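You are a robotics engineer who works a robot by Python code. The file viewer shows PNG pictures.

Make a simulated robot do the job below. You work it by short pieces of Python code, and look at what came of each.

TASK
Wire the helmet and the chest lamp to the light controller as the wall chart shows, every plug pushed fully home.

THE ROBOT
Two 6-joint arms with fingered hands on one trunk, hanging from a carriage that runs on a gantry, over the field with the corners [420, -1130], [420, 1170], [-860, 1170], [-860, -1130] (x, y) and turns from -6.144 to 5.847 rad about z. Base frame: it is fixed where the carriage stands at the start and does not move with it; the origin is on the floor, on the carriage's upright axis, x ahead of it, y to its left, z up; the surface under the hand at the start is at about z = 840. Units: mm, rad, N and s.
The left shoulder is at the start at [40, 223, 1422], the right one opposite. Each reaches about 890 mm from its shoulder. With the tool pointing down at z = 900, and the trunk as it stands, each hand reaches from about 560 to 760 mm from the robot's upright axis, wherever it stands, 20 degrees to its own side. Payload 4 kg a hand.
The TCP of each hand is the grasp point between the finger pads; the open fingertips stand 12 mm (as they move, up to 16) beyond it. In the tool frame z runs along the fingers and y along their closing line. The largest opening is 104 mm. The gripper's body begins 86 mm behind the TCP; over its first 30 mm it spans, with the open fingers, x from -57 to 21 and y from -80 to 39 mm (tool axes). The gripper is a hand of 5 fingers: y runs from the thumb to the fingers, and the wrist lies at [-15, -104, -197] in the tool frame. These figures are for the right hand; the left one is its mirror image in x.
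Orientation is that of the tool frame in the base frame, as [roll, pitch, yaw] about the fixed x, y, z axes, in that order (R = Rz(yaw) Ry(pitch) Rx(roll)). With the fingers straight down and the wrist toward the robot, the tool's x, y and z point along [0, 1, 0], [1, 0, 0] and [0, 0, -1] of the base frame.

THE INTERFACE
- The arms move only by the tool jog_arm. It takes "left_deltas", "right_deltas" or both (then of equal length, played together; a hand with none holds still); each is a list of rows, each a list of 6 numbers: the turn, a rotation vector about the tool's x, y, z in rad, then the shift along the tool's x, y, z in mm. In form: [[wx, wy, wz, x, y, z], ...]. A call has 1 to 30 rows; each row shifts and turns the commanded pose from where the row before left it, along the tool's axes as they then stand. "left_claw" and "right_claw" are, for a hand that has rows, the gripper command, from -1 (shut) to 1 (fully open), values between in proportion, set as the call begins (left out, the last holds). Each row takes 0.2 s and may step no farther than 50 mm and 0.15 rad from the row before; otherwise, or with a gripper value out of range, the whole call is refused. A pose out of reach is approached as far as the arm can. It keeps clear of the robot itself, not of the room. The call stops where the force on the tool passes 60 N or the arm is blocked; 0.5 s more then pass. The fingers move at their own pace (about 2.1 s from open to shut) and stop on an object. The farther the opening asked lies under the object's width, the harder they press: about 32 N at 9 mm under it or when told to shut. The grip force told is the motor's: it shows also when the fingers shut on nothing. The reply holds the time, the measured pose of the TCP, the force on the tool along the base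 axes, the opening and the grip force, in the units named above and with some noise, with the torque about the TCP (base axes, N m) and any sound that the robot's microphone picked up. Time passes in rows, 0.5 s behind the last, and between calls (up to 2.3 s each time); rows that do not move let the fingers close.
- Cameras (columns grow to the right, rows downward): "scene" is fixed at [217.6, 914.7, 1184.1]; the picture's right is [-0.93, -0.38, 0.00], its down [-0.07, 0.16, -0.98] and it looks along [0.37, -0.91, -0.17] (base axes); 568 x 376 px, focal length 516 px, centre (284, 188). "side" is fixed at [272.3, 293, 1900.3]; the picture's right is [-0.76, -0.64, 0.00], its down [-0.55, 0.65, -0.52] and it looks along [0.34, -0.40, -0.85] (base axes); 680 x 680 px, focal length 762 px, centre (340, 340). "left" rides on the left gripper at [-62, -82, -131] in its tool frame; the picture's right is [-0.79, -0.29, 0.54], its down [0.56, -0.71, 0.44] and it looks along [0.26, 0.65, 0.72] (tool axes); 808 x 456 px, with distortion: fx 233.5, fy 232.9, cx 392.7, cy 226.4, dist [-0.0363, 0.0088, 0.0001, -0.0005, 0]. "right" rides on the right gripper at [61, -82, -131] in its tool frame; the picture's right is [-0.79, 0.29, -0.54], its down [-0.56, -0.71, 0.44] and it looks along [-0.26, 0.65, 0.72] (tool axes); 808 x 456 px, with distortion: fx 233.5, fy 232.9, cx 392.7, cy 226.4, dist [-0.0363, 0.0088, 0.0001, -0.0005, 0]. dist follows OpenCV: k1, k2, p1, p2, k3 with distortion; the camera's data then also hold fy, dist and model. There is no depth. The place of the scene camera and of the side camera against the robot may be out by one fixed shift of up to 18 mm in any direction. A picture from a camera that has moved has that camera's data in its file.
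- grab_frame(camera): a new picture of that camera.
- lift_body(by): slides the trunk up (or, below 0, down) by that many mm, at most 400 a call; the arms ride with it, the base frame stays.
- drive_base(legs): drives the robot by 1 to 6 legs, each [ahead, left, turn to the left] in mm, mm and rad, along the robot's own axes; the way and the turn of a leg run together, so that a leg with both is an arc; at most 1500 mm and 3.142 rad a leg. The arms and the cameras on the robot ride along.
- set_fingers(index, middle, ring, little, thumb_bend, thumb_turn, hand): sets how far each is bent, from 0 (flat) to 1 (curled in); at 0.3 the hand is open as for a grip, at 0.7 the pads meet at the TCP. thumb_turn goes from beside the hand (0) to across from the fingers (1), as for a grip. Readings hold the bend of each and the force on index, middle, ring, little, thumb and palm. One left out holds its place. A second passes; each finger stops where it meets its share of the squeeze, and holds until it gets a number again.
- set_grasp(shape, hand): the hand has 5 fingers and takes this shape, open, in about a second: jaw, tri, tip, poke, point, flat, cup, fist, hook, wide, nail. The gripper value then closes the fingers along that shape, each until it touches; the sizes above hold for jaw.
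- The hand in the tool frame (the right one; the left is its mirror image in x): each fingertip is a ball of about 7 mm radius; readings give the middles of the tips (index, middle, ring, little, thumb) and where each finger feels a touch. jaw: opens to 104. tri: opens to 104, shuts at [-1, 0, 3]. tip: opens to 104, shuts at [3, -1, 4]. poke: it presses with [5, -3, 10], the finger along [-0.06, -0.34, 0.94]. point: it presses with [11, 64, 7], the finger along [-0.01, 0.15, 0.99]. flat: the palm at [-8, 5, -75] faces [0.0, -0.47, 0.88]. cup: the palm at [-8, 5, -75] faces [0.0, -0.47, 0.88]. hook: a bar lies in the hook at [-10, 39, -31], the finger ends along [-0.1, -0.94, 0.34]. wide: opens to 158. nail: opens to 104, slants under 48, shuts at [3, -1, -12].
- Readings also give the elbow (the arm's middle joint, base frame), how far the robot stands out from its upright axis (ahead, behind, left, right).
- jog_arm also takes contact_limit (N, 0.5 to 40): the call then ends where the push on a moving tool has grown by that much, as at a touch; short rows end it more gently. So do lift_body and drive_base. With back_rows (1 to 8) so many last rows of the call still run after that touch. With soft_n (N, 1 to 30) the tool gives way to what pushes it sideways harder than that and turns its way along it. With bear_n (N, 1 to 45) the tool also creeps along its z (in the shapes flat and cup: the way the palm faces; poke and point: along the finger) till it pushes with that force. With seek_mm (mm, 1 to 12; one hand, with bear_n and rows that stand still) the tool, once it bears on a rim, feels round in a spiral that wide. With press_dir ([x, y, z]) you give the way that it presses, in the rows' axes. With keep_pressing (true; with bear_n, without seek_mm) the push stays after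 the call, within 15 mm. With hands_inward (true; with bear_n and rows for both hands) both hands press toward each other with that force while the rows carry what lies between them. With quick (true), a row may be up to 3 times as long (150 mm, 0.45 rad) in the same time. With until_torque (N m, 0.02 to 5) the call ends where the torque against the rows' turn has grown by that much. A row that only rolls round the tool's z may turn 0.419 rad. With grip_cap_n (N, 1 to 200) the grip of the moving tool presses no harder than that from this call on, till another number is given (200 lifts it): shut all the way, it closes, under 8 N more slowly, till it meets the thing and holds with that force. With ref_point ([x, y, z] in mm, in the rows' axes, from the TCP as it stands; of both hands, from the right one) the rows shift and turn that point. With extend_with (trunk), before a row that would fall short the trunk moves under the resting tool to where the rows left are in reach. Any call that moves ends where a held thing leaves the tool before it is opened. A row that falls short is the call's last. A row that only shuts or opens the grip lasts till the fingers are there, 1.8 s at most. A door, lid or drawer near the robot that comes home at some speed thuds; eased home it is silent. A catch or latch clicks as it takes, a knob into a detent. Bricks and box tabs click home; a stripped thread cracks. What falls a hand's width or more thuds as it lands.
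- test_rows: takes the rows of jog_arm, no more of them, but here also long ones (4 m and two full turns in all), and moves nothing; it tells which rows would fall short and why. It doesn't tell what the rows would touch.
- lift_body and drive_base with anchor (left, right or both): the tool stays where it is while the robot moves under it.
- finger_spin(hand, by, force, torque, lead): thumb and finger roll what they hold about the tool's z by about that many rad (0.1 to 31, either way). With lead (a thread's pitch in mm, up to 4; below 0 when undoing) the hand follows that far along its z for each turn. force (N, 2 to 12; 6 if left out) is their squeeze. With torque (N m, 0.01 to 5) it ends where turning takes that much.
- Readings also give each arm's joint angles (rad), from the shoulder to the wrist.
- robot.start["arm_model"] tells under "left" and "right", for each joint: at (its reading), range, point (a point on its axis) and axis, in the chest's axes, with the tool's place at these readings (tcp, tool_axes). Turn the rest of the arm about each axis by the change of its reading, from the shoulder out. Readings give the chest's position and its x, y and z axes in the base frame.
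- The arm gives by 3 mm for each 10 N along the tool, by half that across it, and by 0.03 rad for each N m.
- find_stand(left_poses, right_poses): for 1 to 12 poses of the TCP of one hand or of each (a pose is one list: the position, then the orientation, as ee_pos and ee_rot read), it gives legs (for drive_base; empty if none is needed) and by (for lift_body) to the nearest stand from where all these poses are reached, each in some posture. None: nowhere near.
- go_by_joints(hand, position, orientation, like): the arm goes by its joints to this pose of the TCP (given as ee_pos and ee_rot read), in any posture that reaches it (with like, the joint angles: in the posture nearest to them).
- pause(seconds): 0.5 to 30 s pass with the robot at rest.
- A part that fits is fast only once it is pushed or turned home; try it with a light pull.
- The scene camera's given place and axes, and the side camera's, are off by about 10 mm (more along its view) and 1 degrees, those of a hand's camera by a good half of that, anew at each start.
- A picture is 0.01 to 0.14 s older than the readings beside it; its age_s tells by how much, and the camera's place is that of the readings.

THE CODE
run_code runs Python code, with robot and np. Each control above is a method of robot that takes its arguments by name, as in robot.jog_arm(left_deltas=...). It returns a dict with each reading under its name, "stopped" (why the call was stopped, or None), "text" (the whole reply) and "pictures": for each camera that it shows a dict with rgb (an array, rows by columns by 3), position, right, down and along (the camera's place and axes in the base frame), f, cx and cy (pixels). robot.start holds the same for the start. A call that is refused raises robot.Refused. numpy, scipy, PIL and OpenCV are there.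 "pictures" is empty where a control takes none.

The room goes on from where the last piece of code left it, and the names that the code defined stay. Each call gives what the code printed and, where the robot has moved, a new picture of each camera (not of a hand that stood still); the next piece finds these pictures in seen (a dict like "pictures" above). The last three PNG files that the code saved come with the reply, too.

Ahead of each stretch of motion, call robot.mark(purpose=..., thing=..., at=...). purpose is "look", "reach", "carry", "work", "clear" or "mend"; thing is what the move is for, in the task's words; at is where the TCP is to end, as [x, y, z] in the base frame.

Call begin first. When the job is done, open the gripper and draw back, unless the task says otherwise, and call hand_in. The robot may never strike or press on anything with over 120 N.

Request:
begin()

```text
The code runs in /workdir/runs/start0.
time_s: 0.0
left_ee_pos: [591.3, 425.8, 1116.8]
left_ee_rot: [-3.141, 0.0, 1.572]
left_wrist_force: [0.1, 0.1, 0.0]
left_wrist_torque: [0.01, -0.01, 0.01]
left_finger_gap: 103.8
left_finger_force: 0.1
left_shape: jaw
left_bend: [0.3, 0.3, 0.3, 0.3, 0.3, 0.98]
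left_finger forces: [0.0, 0.0, 0.1, 0.0, 0.0, 0.1]
left_fingertips: [[-10.8, 57.7, 2.5], [9.6, 59.3, 3.7], [30.9, 58.8, 0.4], [54.7, 54.8, -17.3], [-0.1, -59.1, 1.4]]
left_joint angles: [0.494, 0.464, 0.0, 1.667, 0.459, -1.506, 0.044]
left_elbow: [213.0, 376.0, 1164.8]
right_ee_pos: [570.9, -307.0, 1118.1]
right_ee_rot: [-3.139, 0.0, 1.569]
right_wrist_force: [0.2, -0.3, -0.1]
right_wrist_torque: [0.0, -0.03, -0.01]
right_finger_gap: 103.6
right_finger_force: 0.1
right_shape: jaw
right_bend: [0.3, 0.3, 0.3, 0.3, 0.3, 0.98]
right_finger forces: [0.1, 0.1, 0.1, 0.0, 0.1, 0.0]
right_fingertips: [[11.0, 58.3, 2.0], [-10.0, 58.7, 4.1], [-31.1, 59.6, 0.0], [-54.9, 55.2, -17.8], [0.0, -58.5, 2.3]]
right_joint angles: [0.449, 0.127, 0.0, 1.859, 0.126, -1.66, 0.037]
right_elbow: [216.5, -268.3, 1129.5]
trunk travel left (down, up): [-675.0, 125.0]
robot x, y, heading: [-3.4, 1.1, -0.001]
stands out: [668.0, 94.0, 487.0, 369.0]
chest position: [-0.1, 0.6, 1422.4]
chest axes: [[1.0, 0.0, 0.0], [0.0, 1.0, 0.0], [0.0, 0.0, 1.0]]
at 0 s; pictures: scene, right, left, side
```

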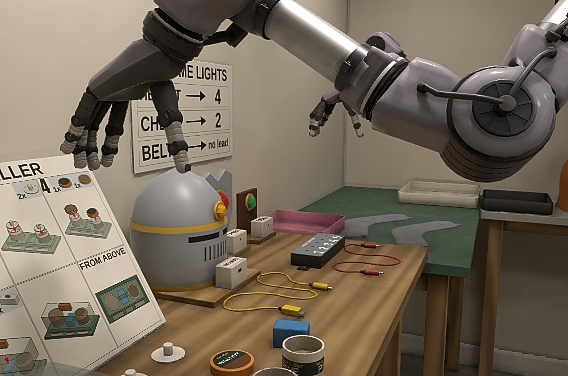

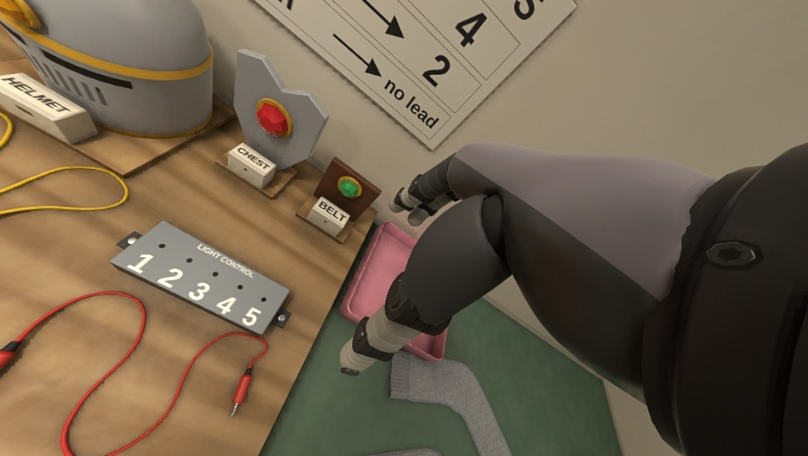

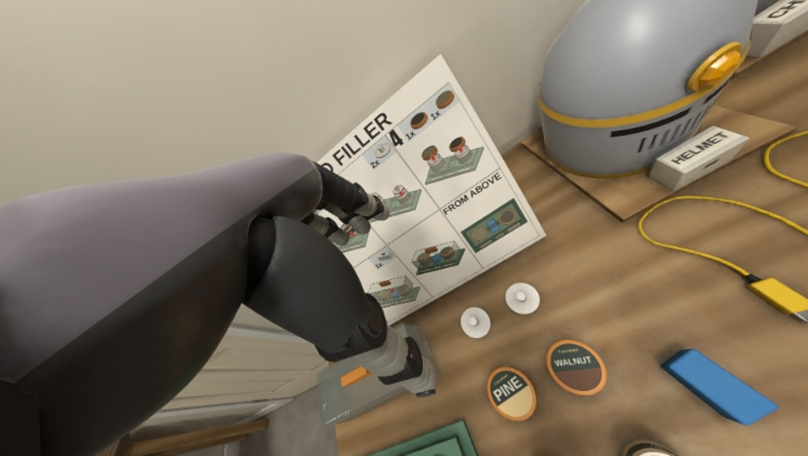

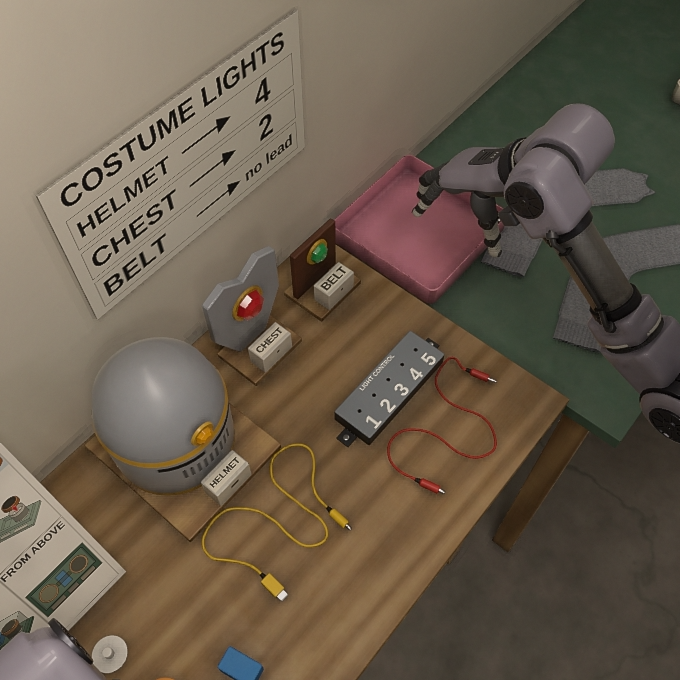

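```python
import numpy as np, cv2
from PIL import Image
S=robot.start
print(S.keys())
for k,v in S['pictures'].items():
    print(k,{a:(b if a!='rgb' else b.shape) for a,b in v.items()})
print(S['arm_model'])
def crop(p,box,s,name):
    im=Image.fromarray(np.asarray(p['rgb']).astype(np.uint8)).crop(box)
    im=im.resize((int(im.width*s),int(im.height*s)),Image.BICUBIC); im.save(name)
P0=S['pictures']
crop(P0['side'],(170,380,400,620),4,'a.png')
crop(P0['side'],(230,230,520,520),4,'b.png')
crop(P0['scene'],(190,190,430,340),5,'c.png')
```

```text
dict_keys(['stopped', 'text', 'time_s', 'left_ee_pos', 'left_ee_rot', 'left_wrist_force', 'left_wrist_torque', 'left_finger_gap', 'left_finger_force', 'left_shape', 'left_bend', 'left_finger forces', 'left_fingertips', 'left_joint angles', 'left_elbow', 'right_ee_pos', 'right_ee_rot', 'right_wrist_force', 'right_wrist_torque', 'right_finger_gap', 'right_finger_force', 'right_shape', 'right_bend', 'right_finger forces', 'right_fingertips', 'right_joint angles', 'right_elbow', 'trunk travel left (down, up)', 'robot x, y, heading', 'stands out', 'chest position', 'chest axes', 'pictures', 'arm_model'])
scene {'position': array([ 217.6,  914.7, 1184.1]), 'right': array([-0.9251, -0.3796,  0.    ]), 'down': array([-0.0662,  0.1613, -0.9847]), 'along': array([ 0.3738, -0.911 , -0.1744]), 'f': 516.5, 'cx': 284.0, 'cy': 188.0, 'age_s': 0.089, 'rgb': (376, 568, 3)}
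right {'position': array([ 489.4, -244.4, 1248.1]), 'right': array([ 0.2891, -0.789 ,  0.5422]), 'down': array([-0.7064, -0.5581, -0.4354]), 'along': array([ 0.6462, -0.257 , -0.7186]), 'f': 233.5, 'cx': 392.7, 'cy': 226.4, 'fy': 232.9, 'dist': array([-0.0363,  0.0088,  0.0001, -0.0005,  0.    ]), 'model': 'radial', 'age_s': 0.083, 'rgb': (456, 808, 3)}
left {'position': array([ 511.1,  362.7, 1247.2]), 'right': array([-0.2887, -0.7881, -0.5436]), 'down': array([-0.7047,  0.5593, -0.4366]), 'along': array([ 0.6482,  0.257 , -0.7169]), 'f': 233.5, 'cx': 392.7, 'cy': 226.4, 'fy': 232.9, 'dist': array([-0.0363,  0.0088,  0.0001, -0.0005,  0.    ]), 'model': 'radial', 'age_s': 0.079, 'rgb': (456, 808, 3)}
side {'position': array([ 272.3,  293. , 1900.3]), 'right': array([-0.7646, -0.6446,  0.    ]), 'down': array([-0.5504,  0.6528, -0.5205]), 'along': array([ 0.3355, -0.3979, -0.8539]), 'f': 762.1, 'cx': 340.0, 'cy': 340.0, 'age_s': 0.103, 'rgb': (680, 680, 3)}
{'left': {'at': [0.49375, 0.46408, 0.0, 1.66749, 0.45937, -1.50535, 0.04328], 'range': [[-1.15192, 2.96706], [-0.40143, 2.56563], [0.0, 0.0], [0.03491, 2.51327], [-2.86234, 2.86234], [-2.00713, 2.00713], [-3.00197, 3.00197]], 'point': [[40.0, 152.4, 0.0], [40.0, 223.0, 0.0], [83.8, 269.2, -81.3], [212.5, 377.0, -256.6], [310.4, 386.2, -224.8], [488.1, 439.7, -108.2], [521.2, 439.7, -152.1]], 'axis': [[0.0, -1.0, 0.0], [0.8806, 0.0, 0.4739], [0.0, 0.0, 0.0], [0.2121, -0.8942, -0.3941], [-0.8356, 0.0432, -0.5477], [-0.0346, -0.9991, -0.026], [-0.6018, 0.0, 0.7987]], 'slides': [False, False, False, False, False, False, False], 'tcp': [592.5, 424.7, -305.4], 'tool_axes': [[0.0, 1.0, -0.0001], [1.0, 0.0, 0.0], [0.0, -0.0001, -1.0]]}, 'right': {'at': [0.44925, 0.12706, 0.0, 1.85878, 0.12479, -1.65981, 0.037], 'range': [[-1.15192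, 2.96706], [-0.40143, 2.56563], [0.0, 0.0], [0.03491, 2.51327], [-2.86234, 2.86234], [-2.00713, 2.00713], [-3.00197, 3.00197]], 'point': [[40.0, -152.3, 0.0], [40.0, -223.0, 0.0], [84.5, -236.1, -92.2], [215.5, -266.6, -294.3], [309.0, -266.7, -250.3], [466.5, -321.7, -108.2], [499.6, -321.7, -152.1]], 'axis': [[0.0, -1.0, 0.0], [-0.9008, 0.0, -0.4343], [0.0, 0.0, 0.0], [-0.0551, -0.9919, 0.1142], [0.7414, 0.036, 0.6701], [0.0286, -0.9993, 0.022], [0.6019, -0.0003, -0.7986]], 'slides': [False, False, False, False, False, False, False], 'tcp': [571.0, -306.7, -305.4], 'tool_axes': [[0.0009, 1.0, 0.0003], [1.0, -0.0009, 0.0001], [0.0001, 0.0003, -1.0]]}}
at 0 s; pictures: a.png, b.png, c.png
```

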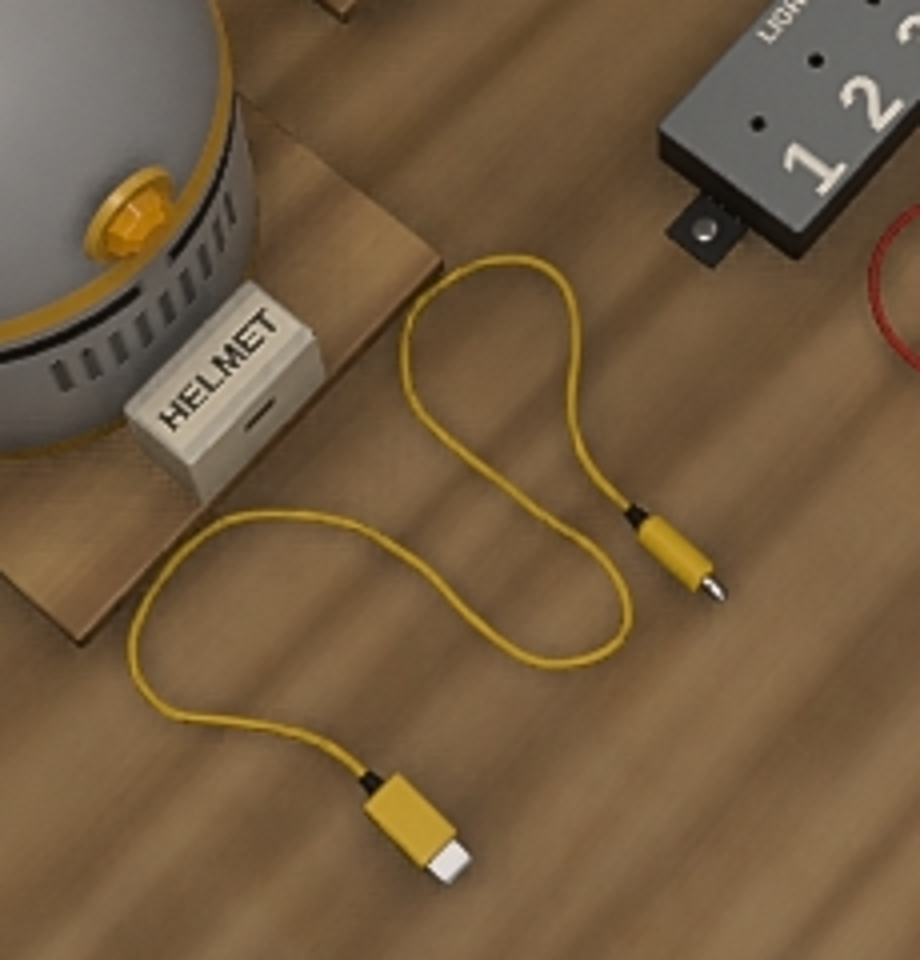

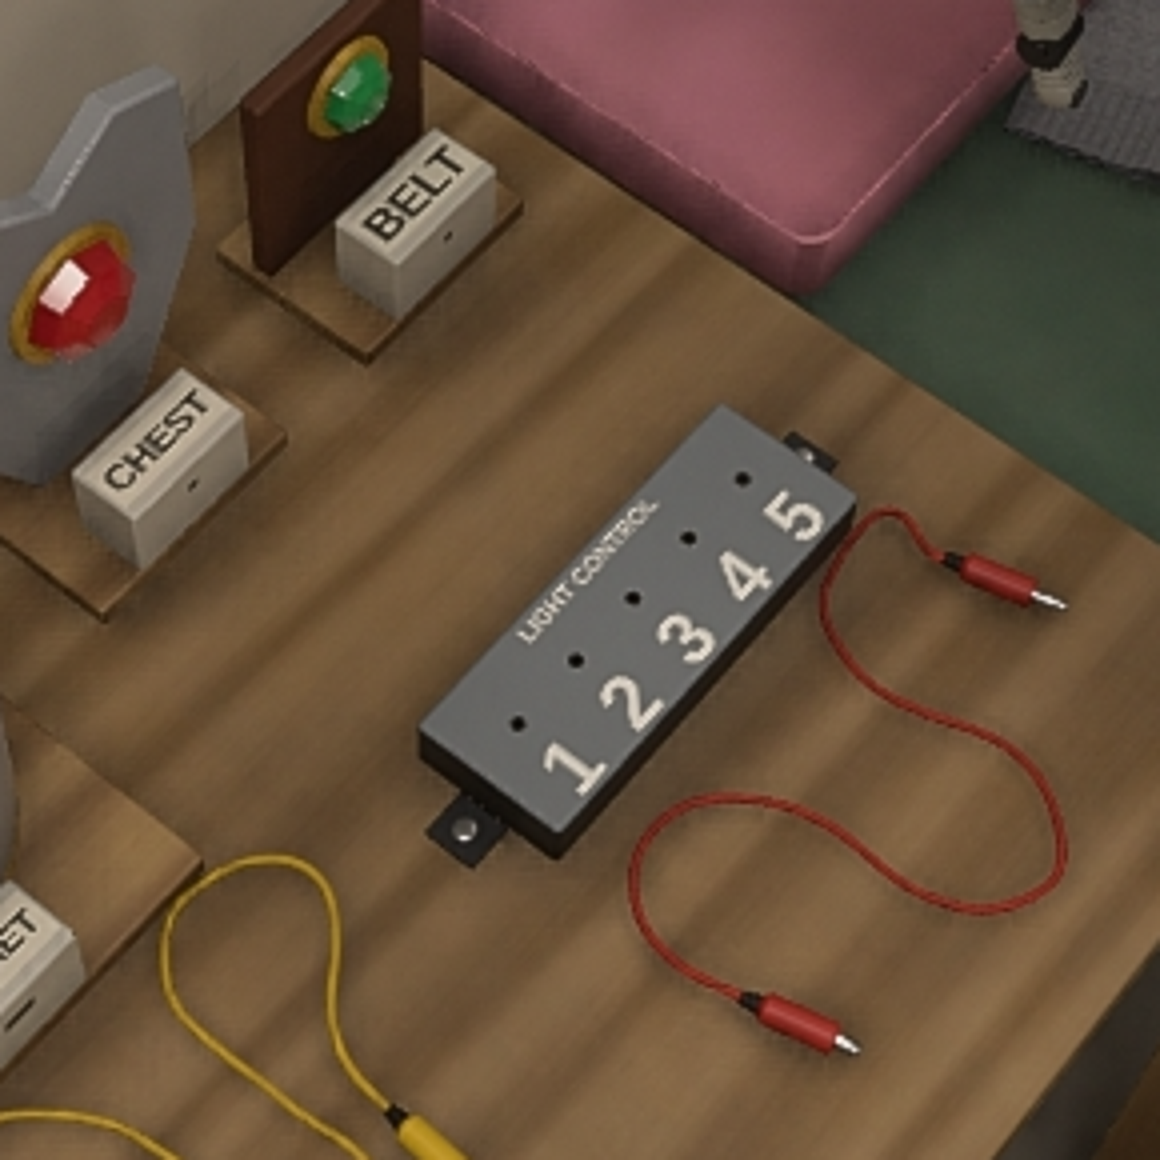

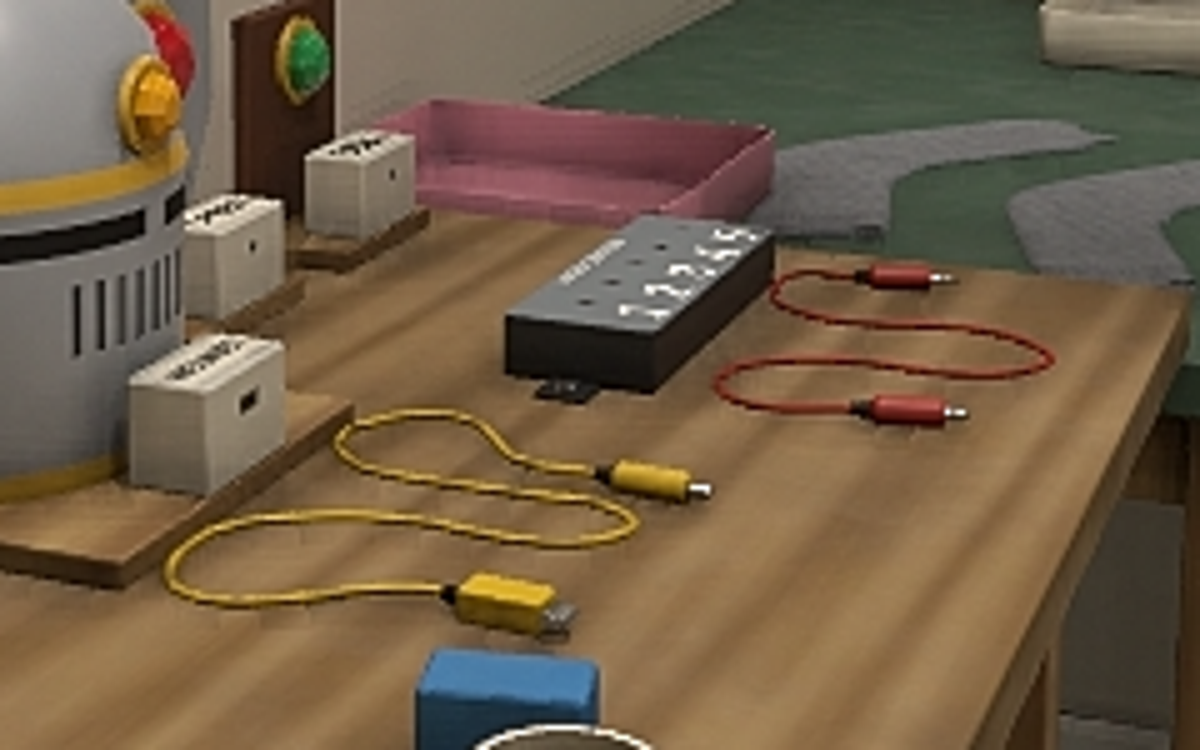

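```python
def avg(cam,n=8):
    fr=[]
    for i in range(n):
        r=robot.grab_frame(camera=cam)
        p=r['pictures'][cam] if 'pictures' in r else r
        fr.append(np.asarray(p['rgb']).astype(float))
    q=dict(p); q['rgb']=np.mean(fr,0); q['t']=r.get('time_s')
    return q
r=robot.grab_frame(camera='side'); print(r.keys(), r['text'][:300])
A0={c:avg(c) for c in ['side','scene','right','left']}
print([A0[c]['t'] for c in A0])
def crop(p,box,s,name,grid=0,gamma=1.0):
    a=np.clip(np.asarray(p['rgb']).astype(np.float32),0,255)
    a=a[box[1]:box[3],box[0]:box[2]]
    a=cv2.resize(a,None,fx=s,fy=s,interpolation=cv2.INTER_CUBIC)
    a=(255*(np.clip(a,0,255)/255)**gamma).astype(np.uint8)
    a=np.ascontiguousarray(a)
    if grid:
        for u in range((box[0]//grid+1)*grid,box[2],grid):
            x=int((u-box[0]+0.5)*s); cv2.line(a,(x,0),(x,8),(0,255,255),1); cv2.putText(a,str(u),(x-12,20),0,0.4,(0,255,255),1)
        for v in range((box[1]//grid+1)*grid,box[3],grid):
            y=int((v-box[1]+0.5)*s); cv2.line(a,(0,y),(8,y),(0,255,255),1); cv2.putText(a,str(v),(10,y+4),0,0.4,(0,255,255),1)
    if name: Image.fromarray(a).save(name)
    return a
crop(A0['right'],(0,130,400,456),3,'a.png',20)
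crop(A0['left'],(600,100,808,340),4,'b.png',20)
crop(A0['scene'],(205,205,405,330),6,'c.png',20)
```

```text
dict_keys(['stopped', 'text', 'taken', 'pictures']) taken
[None, None, None, None]
at 0 s; pictures: a.png, b.png, c.png
```

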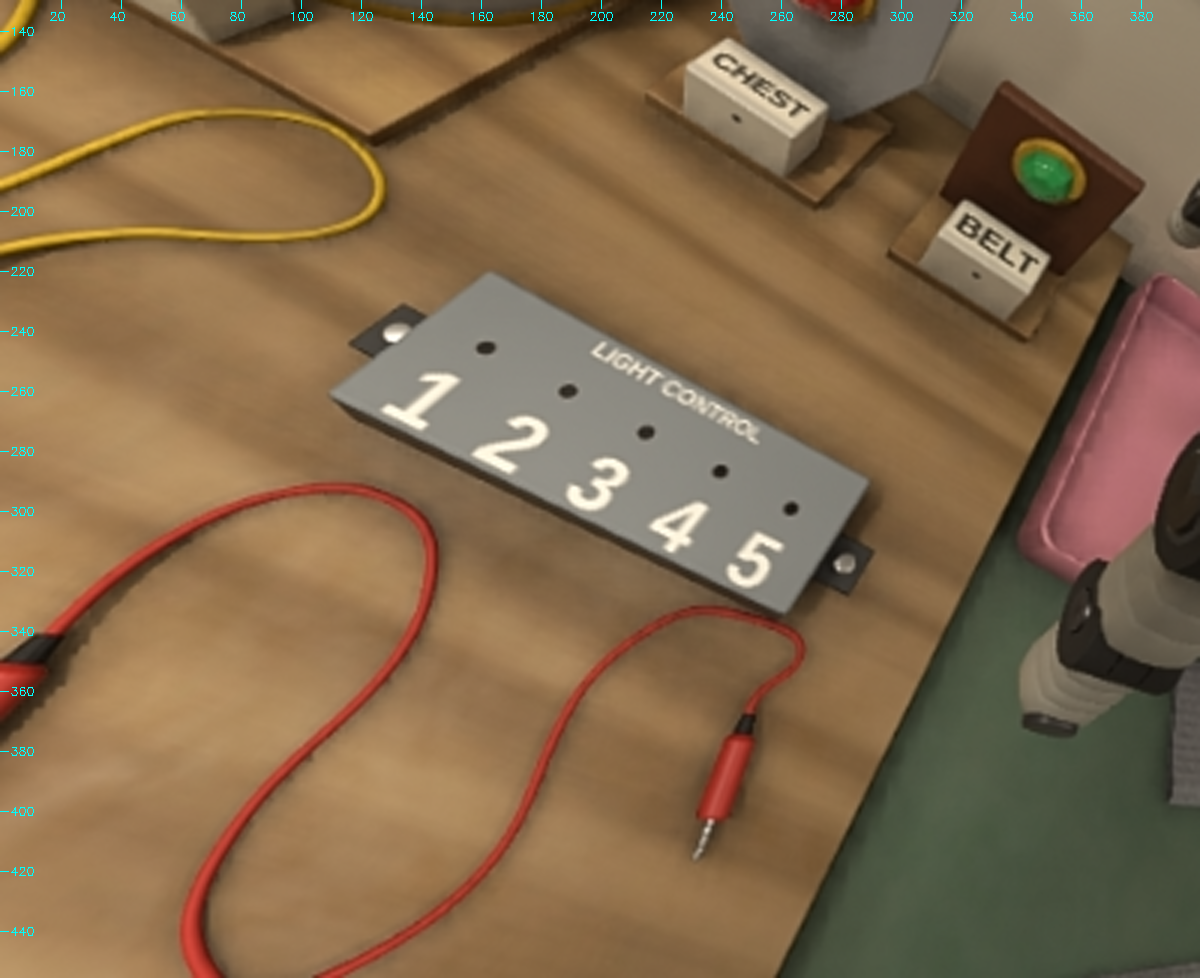

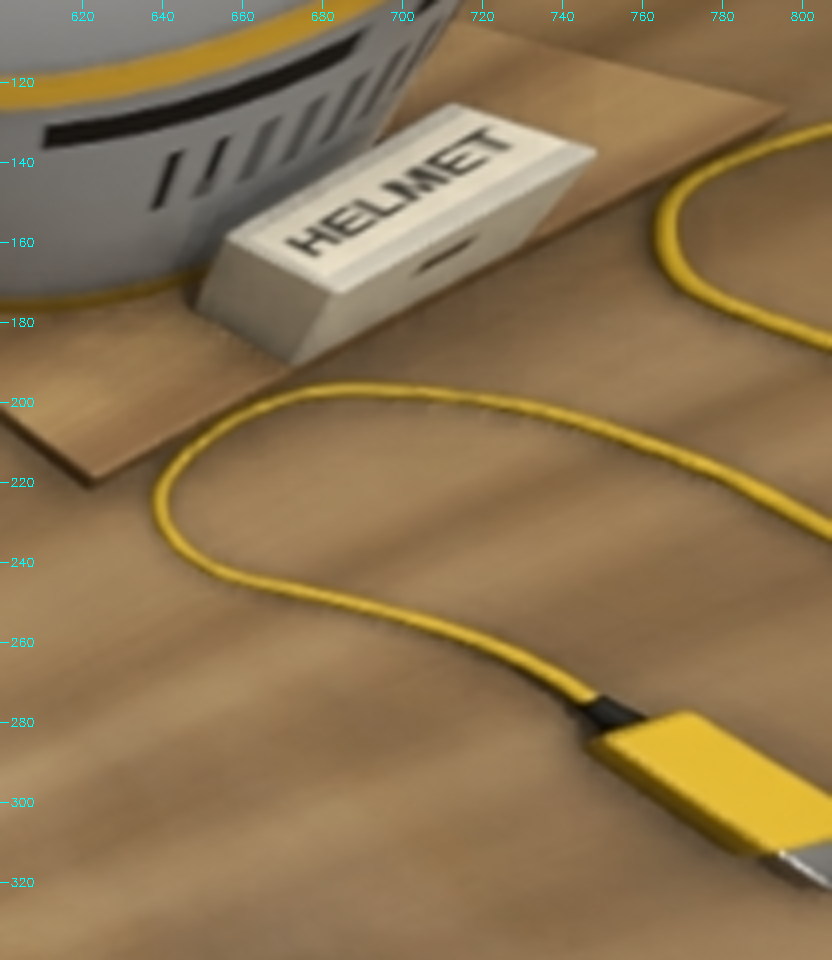

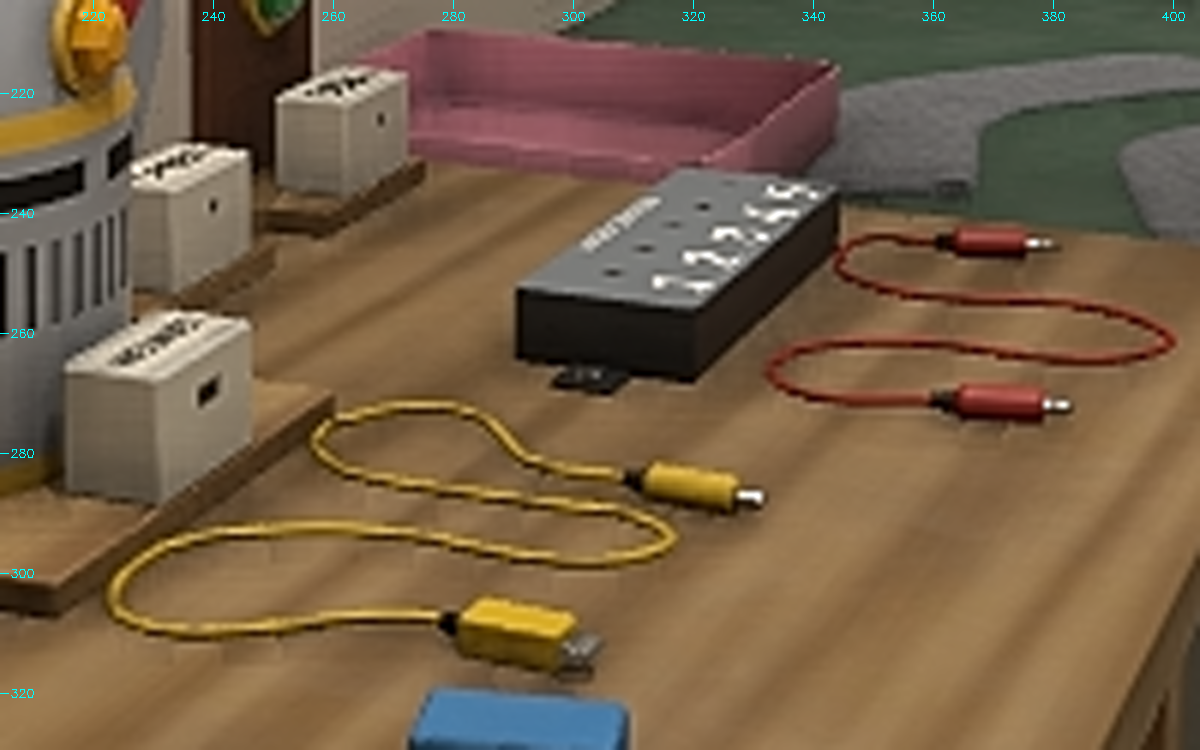

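```python
def tile(ims,name,cols=2):
    h=max(i.shape[0] for i in ims); w=max(i.shape[1] for i in ims)
    rows=(len(ims)+cols-1)//cols
    T=np.zeros((rows*h,cols*w,3),np.uint8)
    for k,i in enumerate(ims):
        T[(k//cols)*h:(k//cols)*h+i.shape[0],(k%cols)*w:(k%cols)*w+i.shape[1]]=i
    Image.fromarray(T).save(name)
tile([crop(A0['side'],b,10,None,10) for b in [(195,445,255,505),(240,318,300,378),(305,255,365,315),(245,555,305,615)]],'a.png')
tile([crop(A0['side'],b,10,None,10) for b in [(310,490,370,550),(400,455,460,515),(450,345,510,405),(325,390,385,450)]],'b.png')
tile([crop(A0['side'],(400,150,520,270),5,None,10),crop(A0['scene'],(290,70,410,190),5,None,10),crop(A0['scene'],(50,90,200,190),4,None,10),crop(A0['right'],(0,50,120,170),5,None,10)],'c.png')
```

```text
at 0 s; pictures: a.png, b.png, c.png
```

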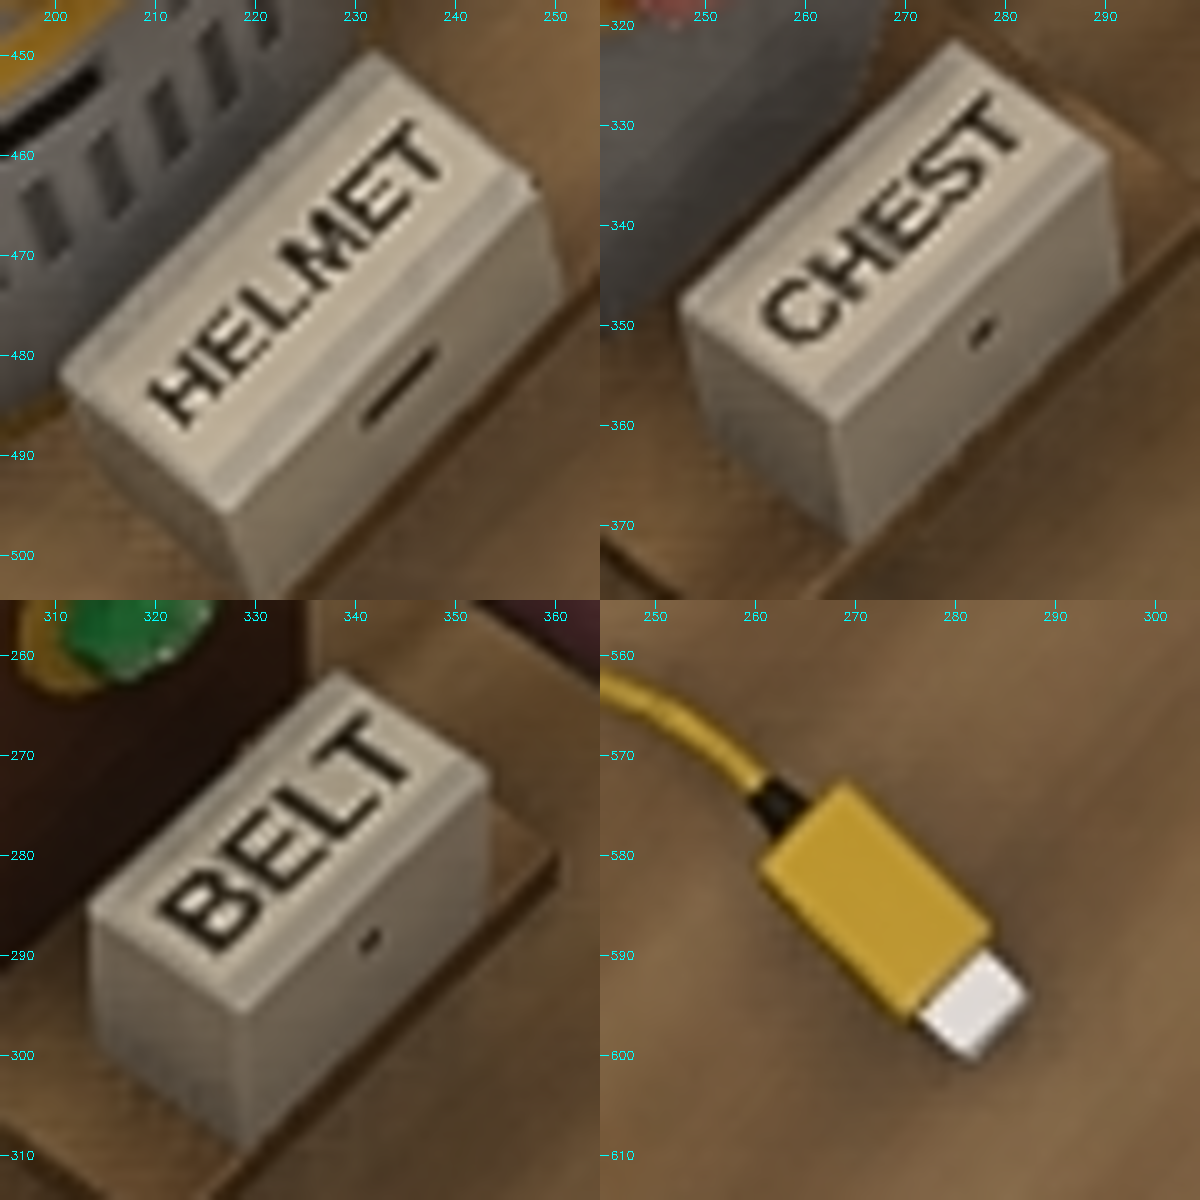

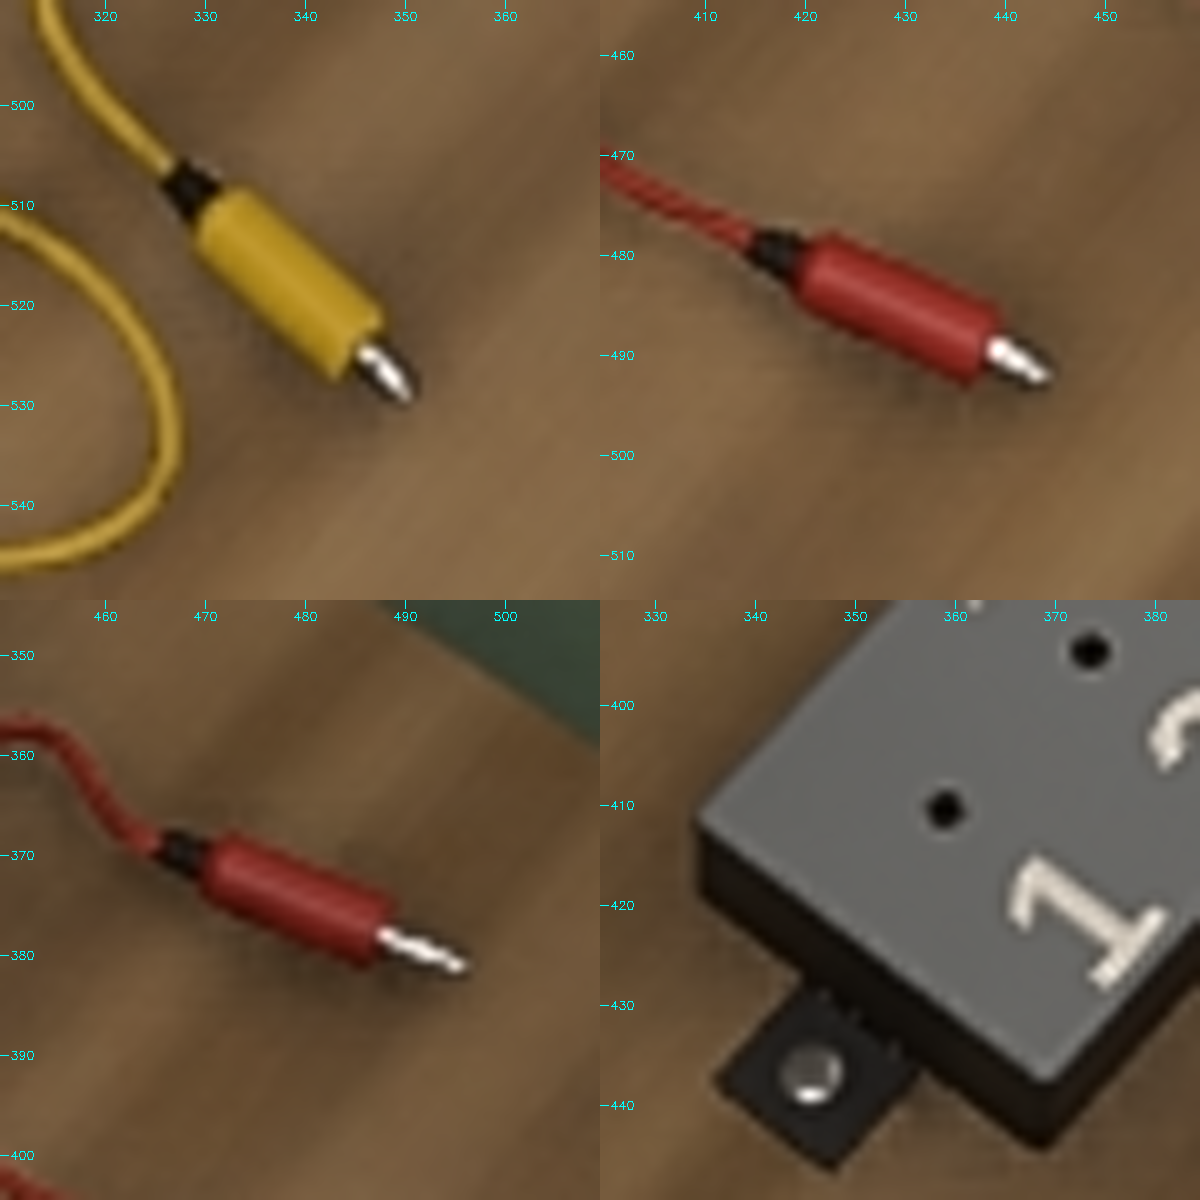

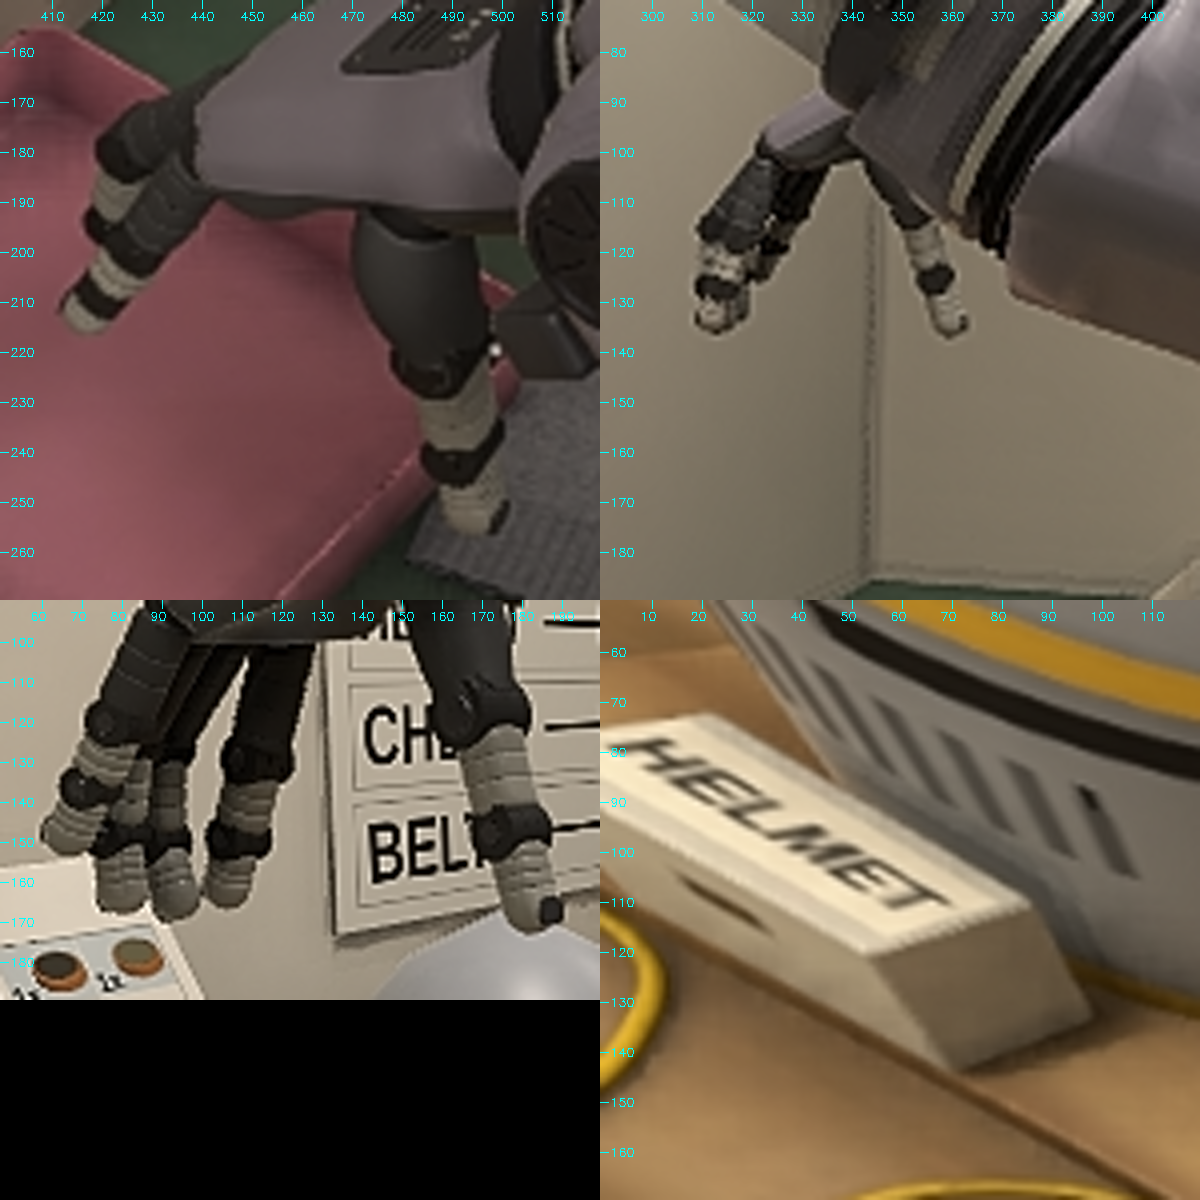

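```python
from scipy.spatial.transform import Rotation as Rot
from scipy.optimize import least_squares
np.set_printoptions(precision=2,suppress=True,linewidth=160)
def Rm(rpy): return Rot.from_euler('xyz',rpy).as_matrix()
def pose(r,h): return np.array(r[h+'_ee_pos'],float),Rm(r[h+'_ee_rot'])
VIEWS={}; OBS=[]; KNOWN={}
def addview(name,cam,p):
    R=np.array([p['right'],p['down'],p['along']],float).T
    U,_,Vt=np.linalg.svd(R); R=U@Vt
    VIEWS[name]=dict(cam=cam,R=R,t=np.array(p['position'],float),fx=p['f'],fy=p.get('fy',p['f']),cx=p['cx'],cy=p['cy'],dist=np.array(p.get('dist',np.zeros(5)),float),rgb=p['rgb'])
CORR={c:np.zeros(6) for c in ['side','scene','left','right']}
VC={}
def campose(v,corr=None,vc=None):
    V=VIEWS[v]; c=(corr or CORR)[V['cam']].copy()
    vv=(VC if vc is None else vc).get(v)
    if vv is not None: c=c+vv
    return V['R']@Rot.from_rotvec(c[:3]).as_matrix(), V['t']+V['R']@c[3:]
def proj(v,X,corr=None,vc=None,Rt=None):
    V=VIEWS[v]; R,t=Rt if Rt is not None else campose(v,corr,vc)
    Xc=(np.atleast_2d(X)-t)@R; x=Xc[:,0]/Xc[:,2]; y=Xc[:,1]/Xc[:,2]
    k1,k2,p1,p2,k3=V['dist']; r2=x*x+y*y; d=1+k1*r2+k2*r2*r2+k3*r2**3
    xd=x*d+2*p1*x*y+p2*(r2+2*x*x); yd=y*d+p1*(r2+2*y*y)+2*p2*x*y
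    o=np.stack([V['fx']*xd+V['cx'],V['fy']*yd+V['cy']],1)
    return o[0] if np.ndim(X)==1 else o
def ray(v,uv):
    V=VIEWS[v]; R,t=campose(v)
    K=np.array([[V['fx'],0,V['cx']],[0,V['fy'],V['cy']],[0,0,1]])
    n=cv2.undistortPointsIter(np.array([[uv]],float),K,V['dist'],None,None,(3,50,1e-9))[0,0]
    d=R@np.array([n[0],n[1],1]); return t,d/np.linalg.norm(d)
def onz(v,uv,z):
    t,d=ray(v,uv); return t+d*(z-t[2])/d[2]
def tri(obs):
    A=np.zeros((3,3));b=np.zeros(3)
    for v,uv in obs:
        t,d=ray(v,uv); M=np.eye(3)-np.outer(d,d); A+=M;b+=M@t
    return np.linalg.solve(A,b)
def ob(v,box,s,off,d,sig=0.5):
    for k,(x,y) in d.items(): OBS.append((v,k,np.array([box[0]+(x-off[0])/s,box[1]+(y-off[1])/s]),sig))
for c in A0: addview(c+'0',c,A0[c])
ob('side0',(195,445),10,(0,0),dict(Hbl=(60,372),Hbr=(375,50),Hfr=(537,190),Hfl=(228,513),Hs=(401,386),Hfr0=(564,303)))
ob('side0',(240,318),10,(600,0),dict(Cbl=(680,303),Cbr=(953,38),Cfr=(1111,155),Cfl=(833,420),Cs=(983,333)))
ob('side0',(305,255),10,(0,600),dict(Bbl=(88,905),Bbr=(340,668),Bfr=(490,772),Bfl=(240,1010),Bs=(371,941)))
ob('side0',(245,555),10,(600,600),dict(Url=(760,868),Urr=(845,782),Ufr=(993,930),Ufl=(905,1018)))
ob('side0',(310,490),10,(0,0),dict(Yr=(218,212),Yf=(360,352),Yt=(412,398)),0.7)
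ob('side0',(400,455),10,(600,0),dict(Rr=(812,262),Rf=(985,345),Rt=(1050,378)),0.7)
ob('side0',(450,345),10,(0,600),dict(Jr=(212,862),Jf=(378,933),Jt=(468,967)),0.7)
ob('side0',(325,390),10,(600,600),dict(Kbl=(697,818),Kfl=(1046,1081),h1=(945,809),h2=(1090,651),Kfl0=(1043,1152)),0.3)
ob('side0',(230,230),4,(0,0),dict(h3=(633,598),h4=(688,538),h5=(742,479),Kbr=(722,404),Kfr=(856,495)),0.4)
ob('side0',(170,380),4,(0,0),dict(Pfl=(78,636),Pfr=(441,259)),0.8)
ob('right0',(0,130),3,(0,0),dict(h1=(486,348),h2=(568,391),h3=(646,432),h4=(720,471),h5=(791,509),Cs=(736,118),Bs=(976,275)),0.3)
ob('right0',(0,130),3,(0,0),dict(Kbl=(490,271),Kbr=(869,482),Kfr=(786,613),Kfl=(330,393),Cbl=(729,38),Cfl=(685,69),Cbr=(828,107),Cfr=(790,139),Bbl=(968,200),Bfl=(937,231),Bbr=(1050,260),Bfr=(1021,293),Pfr=(373,133),Jr=(741,737),Jf=(713,820),Jt=(696,858)),0.7)
ob('right0',(0,50),5,(600,600),dict(Hbl=(703,712),Hbr=(1032,908),Hfr=(870,957),Hs=(725,905),Hfr0=(958,1072)),0.8)
ob('left0',(600,100),4,(0,0),dict(Hbl=(226,237),Hbr=(455,102),Hfr=(598,153),Hfl=(333,294),Hs=(444,256),Hfl0=(293,366),Hbl0=(194,305),Pfl=(92,480),Pfr=(785,108),Url=(603,737),Urr=(692,711),Ufl=(770,852)),0.8)
ob('scene0',(205,205),6,(0,0),dict(Hbl=(65,363),Hfl=(158,378),Hfr=(250,320),Hs=(208,391),Hfl0=(160,506),Hbl0=(67,490),Cfl=(172,194),Cfr=(250,150),Cs=(213,206),Bbl=(277,97),Bfl=(340,105),Bfr=(407,72),Bs=(381,119),Kbl=(517,287),Kfl=(696,306),Kfr=(838,188),Kbr=(678,168),h1=(613,272),h2=(645,248),h4=(703,206),Kfl0=(695,380),Yr=(645,481),Yf=(735,494),Yt=(764,498),Rr=(955,401),Rf=(1043,404),Rt=(1072,405),Jr=(955,242),Jf=(1026,243),Jt=(1056,244),Url=(457,611),Urr=(483,597),Ufr=(577,612),Pfr=(333,394),Pfl=(55,590)),0.6)
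for h in ['left','right']:
    p,R=pose(S,h)
    for i,n in enumerate('imrlt'): KNOWN[h+'0'+n]=p+R@np.array(S[h+'_fingertips'][i])
ob('side0',(400,150),5,(0,0),dict(right0i=(88,308),right0t=(472,505)),1.2)
ob('scene0',(290,70),5,(600,0),dict(right0t=(948,320)),1.0)
ob('scene0',(50,90),4,(0,600),dict(left0t=(530,905),left0i=(226,884),left0m=(176,895),left0r=(120,890),left0l=(66,828)),1.5)
PTS={}; EXTRA=[]
def BA(verbose=True):
    names=sorted({k for _,k,_,_ in OBS if k not in KNOWN and sum(1 for o in OBS if o[1]==k)>=2})
    for k in names:
        if k not in PTS: PTS[k]=tri([(v,uv) for v,kk,uv,_ in OBS if kk==k])
    cams=list(CORR); hv=[v for v in VIEWS if VIEWS[v]['cam'] in('left','right') and any(o[0]==v for o in OBS)]
    obs=[o for o in OBS if o[1] in KNOWN or o[1] in names]
    byv={}
    for o in obs: byv.setdefault(o[0],[]).append(o)
    x0=np.concatenate([CORR[c] for c in cams]+[VC.get(v,np.zeros(6)) for v in hv]+[PTS[k] for k in names])
    def un(x):
        corr={c:x[6*i:6*i+6] for i,c in enumerate(cams)}; n=6*len(cams)
        vc={v:x[n+6*i:n+6*i+6] for i,v in enumerate(hv)}; n+=6*len(hv)
        pts={k:x[n+3*i:n+3*i+3] for i,k in enumerate(names)}
        return corr,vc,pts
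    def f(x):
        corr,vc,pts=un(x); r=[]
        for v,L in byv.items():
            X=np.array([KNOWN[k] if k in KNOWN else pts[k] for _,k,_,_ in L])
            r.append(((proj(v,X,corr,vc)-np.array([o[2] for o in L]))/np.array([o[3] for o in L])[:,None]).ravel())
        for c in cams:
            r.append(corr[c]/(np.array([.012]*3+[10,10,14]) if c in('side','scene') else np.array([.007]*3+[3.5,3.5,5])))
        for v in hv: r.append(vc[v]/np.array([.0015]*3+[.5]*3))
        for e in EXTRA: r.append(np.atleast_1d(e(pts)))
        return np.concatenate(r)
    sol=least_squares(f,x0,loss='soft_l1',f_scale=2,x_scale='jac')
    corr,vc,pts=un(sol.x); CORR.update(corr); VC.update(vc); PTS.update(pts)
    if verbose:
        for c in cams: print(c,np.degrees(CORR[c][:3]),CORR[c][3:])
        for v,k,uv,s in obs:
            e=proj(v,KNOWN[k] if k in KNOWN else PTS[k])-uv
            if np.linalg.norm(e)>2.2*s: print('res',v,k,e)
        print('cost',sol.cost,len(obs))
EXTRA.append(lambda p:[(p[k][2]-p['h3'][2])/0.3 for k in ['h1','h2','h4','h5','Kbl','Kbr','Kfl','Kfr']])
EXTRA.append(lambda p:[(p[k][2]-p['Hfl'][2])/0.5 for k in ['Hbl','Hbr','Hfr']]+[(p[k][2]-p['Cfl'][2])/0.5 for k in ['Cbl','Cbr','Cfr']]+[(p['Yr'][2]-p['Rr'][2])/0.7,(p['Yf'][2]-p['Rf'][2])/0.7])
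BA()
for k in sorted(PTS): print(k,PTS[k])
for h in ['left','right']:
    print(h,[proj(h+'0',KNOWN[h+'0'+n]) for n in 'imrlt'])
```

```text
side [-0.06  0.29 -0.03] [-3.43  0.07 -3.52]
scene [ 0.92  0.17 -0.57] [ 7.3   1.   -6.42]
left [-0.21 -0.23 -0.1 ] [ 2.98 -1.18  4.59]
right [-0.17  0.16 -0.11] [3.66 4.84 0.75]
cost 29.435586326064865 124
Bbl [ 763.96 -228.95  893.91]
Bbr [ 763.99 -292.06  892.3 ]
Bfl [ 731.64 -227.43  894.92]
Bfr [ 728.84 -288.08  897.17]
Bs [ 729.86 -259.43  881.95]
Cbl [763.59 -73.84 893.82]
Cbr [ 763.84 -136.34  893.85]
Cfl [731.01 -73.73 893.85]
Cfr [ 730.23 -136.09  894.08]
Cs [ 729.99 -104.66  881.31]
Hbl [662.87 126.06 894.81]
Hbl0 [664.91 123.29 853.57]
Hbr [663.31  62.44 894.52]
Hfl [631.5  125.69 894.52]
Hfl0 [631.48 124.58 853.83]
Hfr [631.27  62.87 894.4 ]
Hfr0 [631.84  63.8  852.25]
Hs [630.16  94.22 881.58]
Jf [ 458.51 -294.45  849.34]
Jr [ 486.38 -287.22  848.86]
Jt [ 445.78 -296.92  849.95]
Kbl [598.73 -85.61 871.55]
Kbr [ 598.55 -272.64  871.64]
Kfl [531.92 -86.08 871.56]
Kfl0 [531.64 -86.64 844.1 ]
Kfr [ 532.49 -273.07  871.61]
Pfl [632.33 187.31 849.95]
Pfr [632.1    0.26 852.04]
Rf [410.14 -95.56 848.98]
Rr [437.89 -89.8  847.88]
Rt [400.22 -97.38 849.39]
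Ufl [487.81 168.24 853.89]
Ufr [486.68 152.16 854.03]
Url [516.49 166.54 854.46]
Urr [515.31 150.3  853.37]
Yf [479.22  31.25 848.97]
Yr [508.67  28.57 847.87]
Yt [469.49  31.7  849.22]
h1 [ 570.86 -109.99  871.84]
h2 [ 570.97 -144.81  871.83]
h3 [ 571.12 -179.71  871.69]
h4 [ 571.11 -214.58  871.74]
h5 [ 570.97 -249.81  871.68]
left [array([379.41, 215.08]), array([361.44, 227.98]), array([340.81, 240.28]), array([306.01, 250.88]), array([418.13, 376.94])]
right [array([398.96, 205.38]), array([416.37, 220.19]), array([437.37, 230.8 ]), array([471.11, 241.16]), array([355.93, 356.62])]
at 0 s; pictures: none, as the robot has not moved
```

```python
AM=S['arm_model']
JI=[0,1,3,4,5,6]
def fk(h,q,full=False):
    m=AM[h]; R=np.eye(3); t=np.zeros(3); pts=[];axs=[]
    for i in range(7):
        p=np.array(m['point'][i]); a=np.array(m['axis'][i])
        pts.append(R@p+t); axs.append(R@a)
        if i==2: continue
        Ri=Rot.from_rotvec(a/np.linalg.norm(a)*(q[i]-m['at'][i])).as_matrix()
        t=R@(p-Ri@p)+t; R=R@Ri
    P=R@np.array(m['tcp'])+t; T=R@np.array(m['tool_axes']).T
    return (P,T,pts,axs) if full else (P,T)
def Rz(a): return Rot.from_euler('z',a).as_matrix()
def ik(h,P,T,q0,stand,it=40):
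    # stand=(x,y,heading,chest z)
    Rb=Rz(stand[2]); P=Rb.T@(np.array(P)-np.array([stand[0],stand[1],stand[3]])); T=Rb.T@T
    q=np.array(q0,float)
    for _ in range(it):
        p,t,pts,axs=fk(h,q,True)
        e=np.concatenate([(P-p)/300,Rot.from_matrix(T@t.T).as_rotvec()])
        if np.linalg.norm(e)<2e-4: break
        J=np.array([np.concatenate([np.cross(axs[i],p-pts[i])/300,axs[i]]) for i in JI]).T
        dq=J.T@np.linalg.solve(J@J.T+1e-4*np.eye(6),e)
        q[JI]+=dq*min(1,0.4/np.abs(dq).max())
    p,t,pts,axs=fk(h,q,True)
    J=np.array([np.concatenate([np.cross(axs[i],p-pts[i])/300,axs[i]]) for i in JI]).T
    rg=np.array(AM[h]['range'])[JI]
    marg=min((q[JI]-rg[:,0]).min(),(rg[:,1]-q[JI]).min())
    return q,np.linalg.norm(e),marg,np.linalg.svd(J)[1][-1],[Rb@x+np.array([stand[0],stand[1],stand[3]]) for x in pts]
print(fk('right',AM['right']['at']))
# coarse room geometry
for n,uv in dict(table_front_right=(569,400),table_front_left=(357,679),table_back=(20,487),blue=(240,665),card_corner=(125,572),tray=(432,302),helm_plate_bl=(86,440)).items(): print(n,onz('side0',uv,842))
print('helmet gem',tri([('side0',(203,434)),('scene0',(220,211)),('left0',(718,66))]))
print('chest gem',tri([('side0',(250,304)),('right0',(272,118))]))
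print('chest top r',tri([('side0',(274,249)),('right0',(328,117))]))
print('card top',tri([('scene0',(85,153)),('left0',(441,54))]))
print('card bottom',tri([('scene0',(166,321)),('left0',(546,237)),('side0',(125,572))]))
print('chart corner',tri([('side0',(306,166)),('right0',(432,150)),('scene0',(231,156))]))
# cord lengths
yc=[(326,507),(315,492),(313,470),(312,453),(300,445),(283,449),(272,461),(275,484),(300,505),(321,520),(327,535),(310,546),(290,535),(270,518),(245,509),(222,512),(206,530),(204,550),(215,560),(240,562),(260,573)]
rc=[(415,479),(398,470),(388,450),(395,434),(415,429),(440,439),(460,454),(480,457),(495,446),(492,425),(475,412),(450,402),(436,382),(441,365),(452,357),(465,369)]
for c in (yc,rc):
    X=np.array([onz('side0',u,844) for u in c]); print(np.linalg.norm(np.diff(X,axis=0),axis=1).sum()); print(X[:,:2].round().tolist())
```

```text
(array([ 571. , -306.7, -305.4]), array([[ 0.,  1.,  0.],
       [ 1., -0.,  0.],
       [ 0.,  0., -1.]]))
table_front_right [ 342.03 -347.12  842.  ]
table_front_left [341.   175.02 842.  ]
table_back [879.89 291.59 842.  ]
blue [467.45 259.5  842.  ]
card_corner [670.81 275.37 842.  ]
tray [ 614.81 -357.89  842.  ]
helm_plate_bl [864.03 181.22 842.  ]
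helmet gem [671.23  92.81 989.93]
chest gem [ 778.42 -104.14  966.5 ]
chest top r [ 789.56 -174.1  1022.56]
card top [ 816.99  272.71 1105.77]
card bottom [667.68 275.45 847.23]
chart corner [ 862.61 -325.71 1043.46]
628.3645337561109
[[519.0, 28.0], [546.0, 21.0], [570.0, -2.0], [589.0, -22.0], [611.0, -20.0], [627.0, 1.0], [626.0, 26.0], [599.0, 50.0], [550.0, 50.0], [512.0, 47.0], [492.0, 58.0], [500.0, 85.0], [531.0, 92.0], [570.0, 92.0], [606.0, 105.0], [628.0, 129.0], [627.0, 163.0], [609.0, 184.0], [587.0, 184.0], [559.0, 164.0], [528.0, 157.0]]
493.63066963083776
[[447.0, -88.0], [475.0, -83.0], [505.0, -99.0], [513.0, -126.0], [495.0, -152.0], [457.0, -163.0], [419.0, -163.0], [394.0, -178.0], [387.0, -207.0], [410.0, -233.0], [442.0, -235.0], [481.0, -224.0], [519.0, -238.0], [531.0, -268.0], [526.0, -291.0], [497.0, -287.0]]
at 0 s; pictures: none, as the robot has not moved
```

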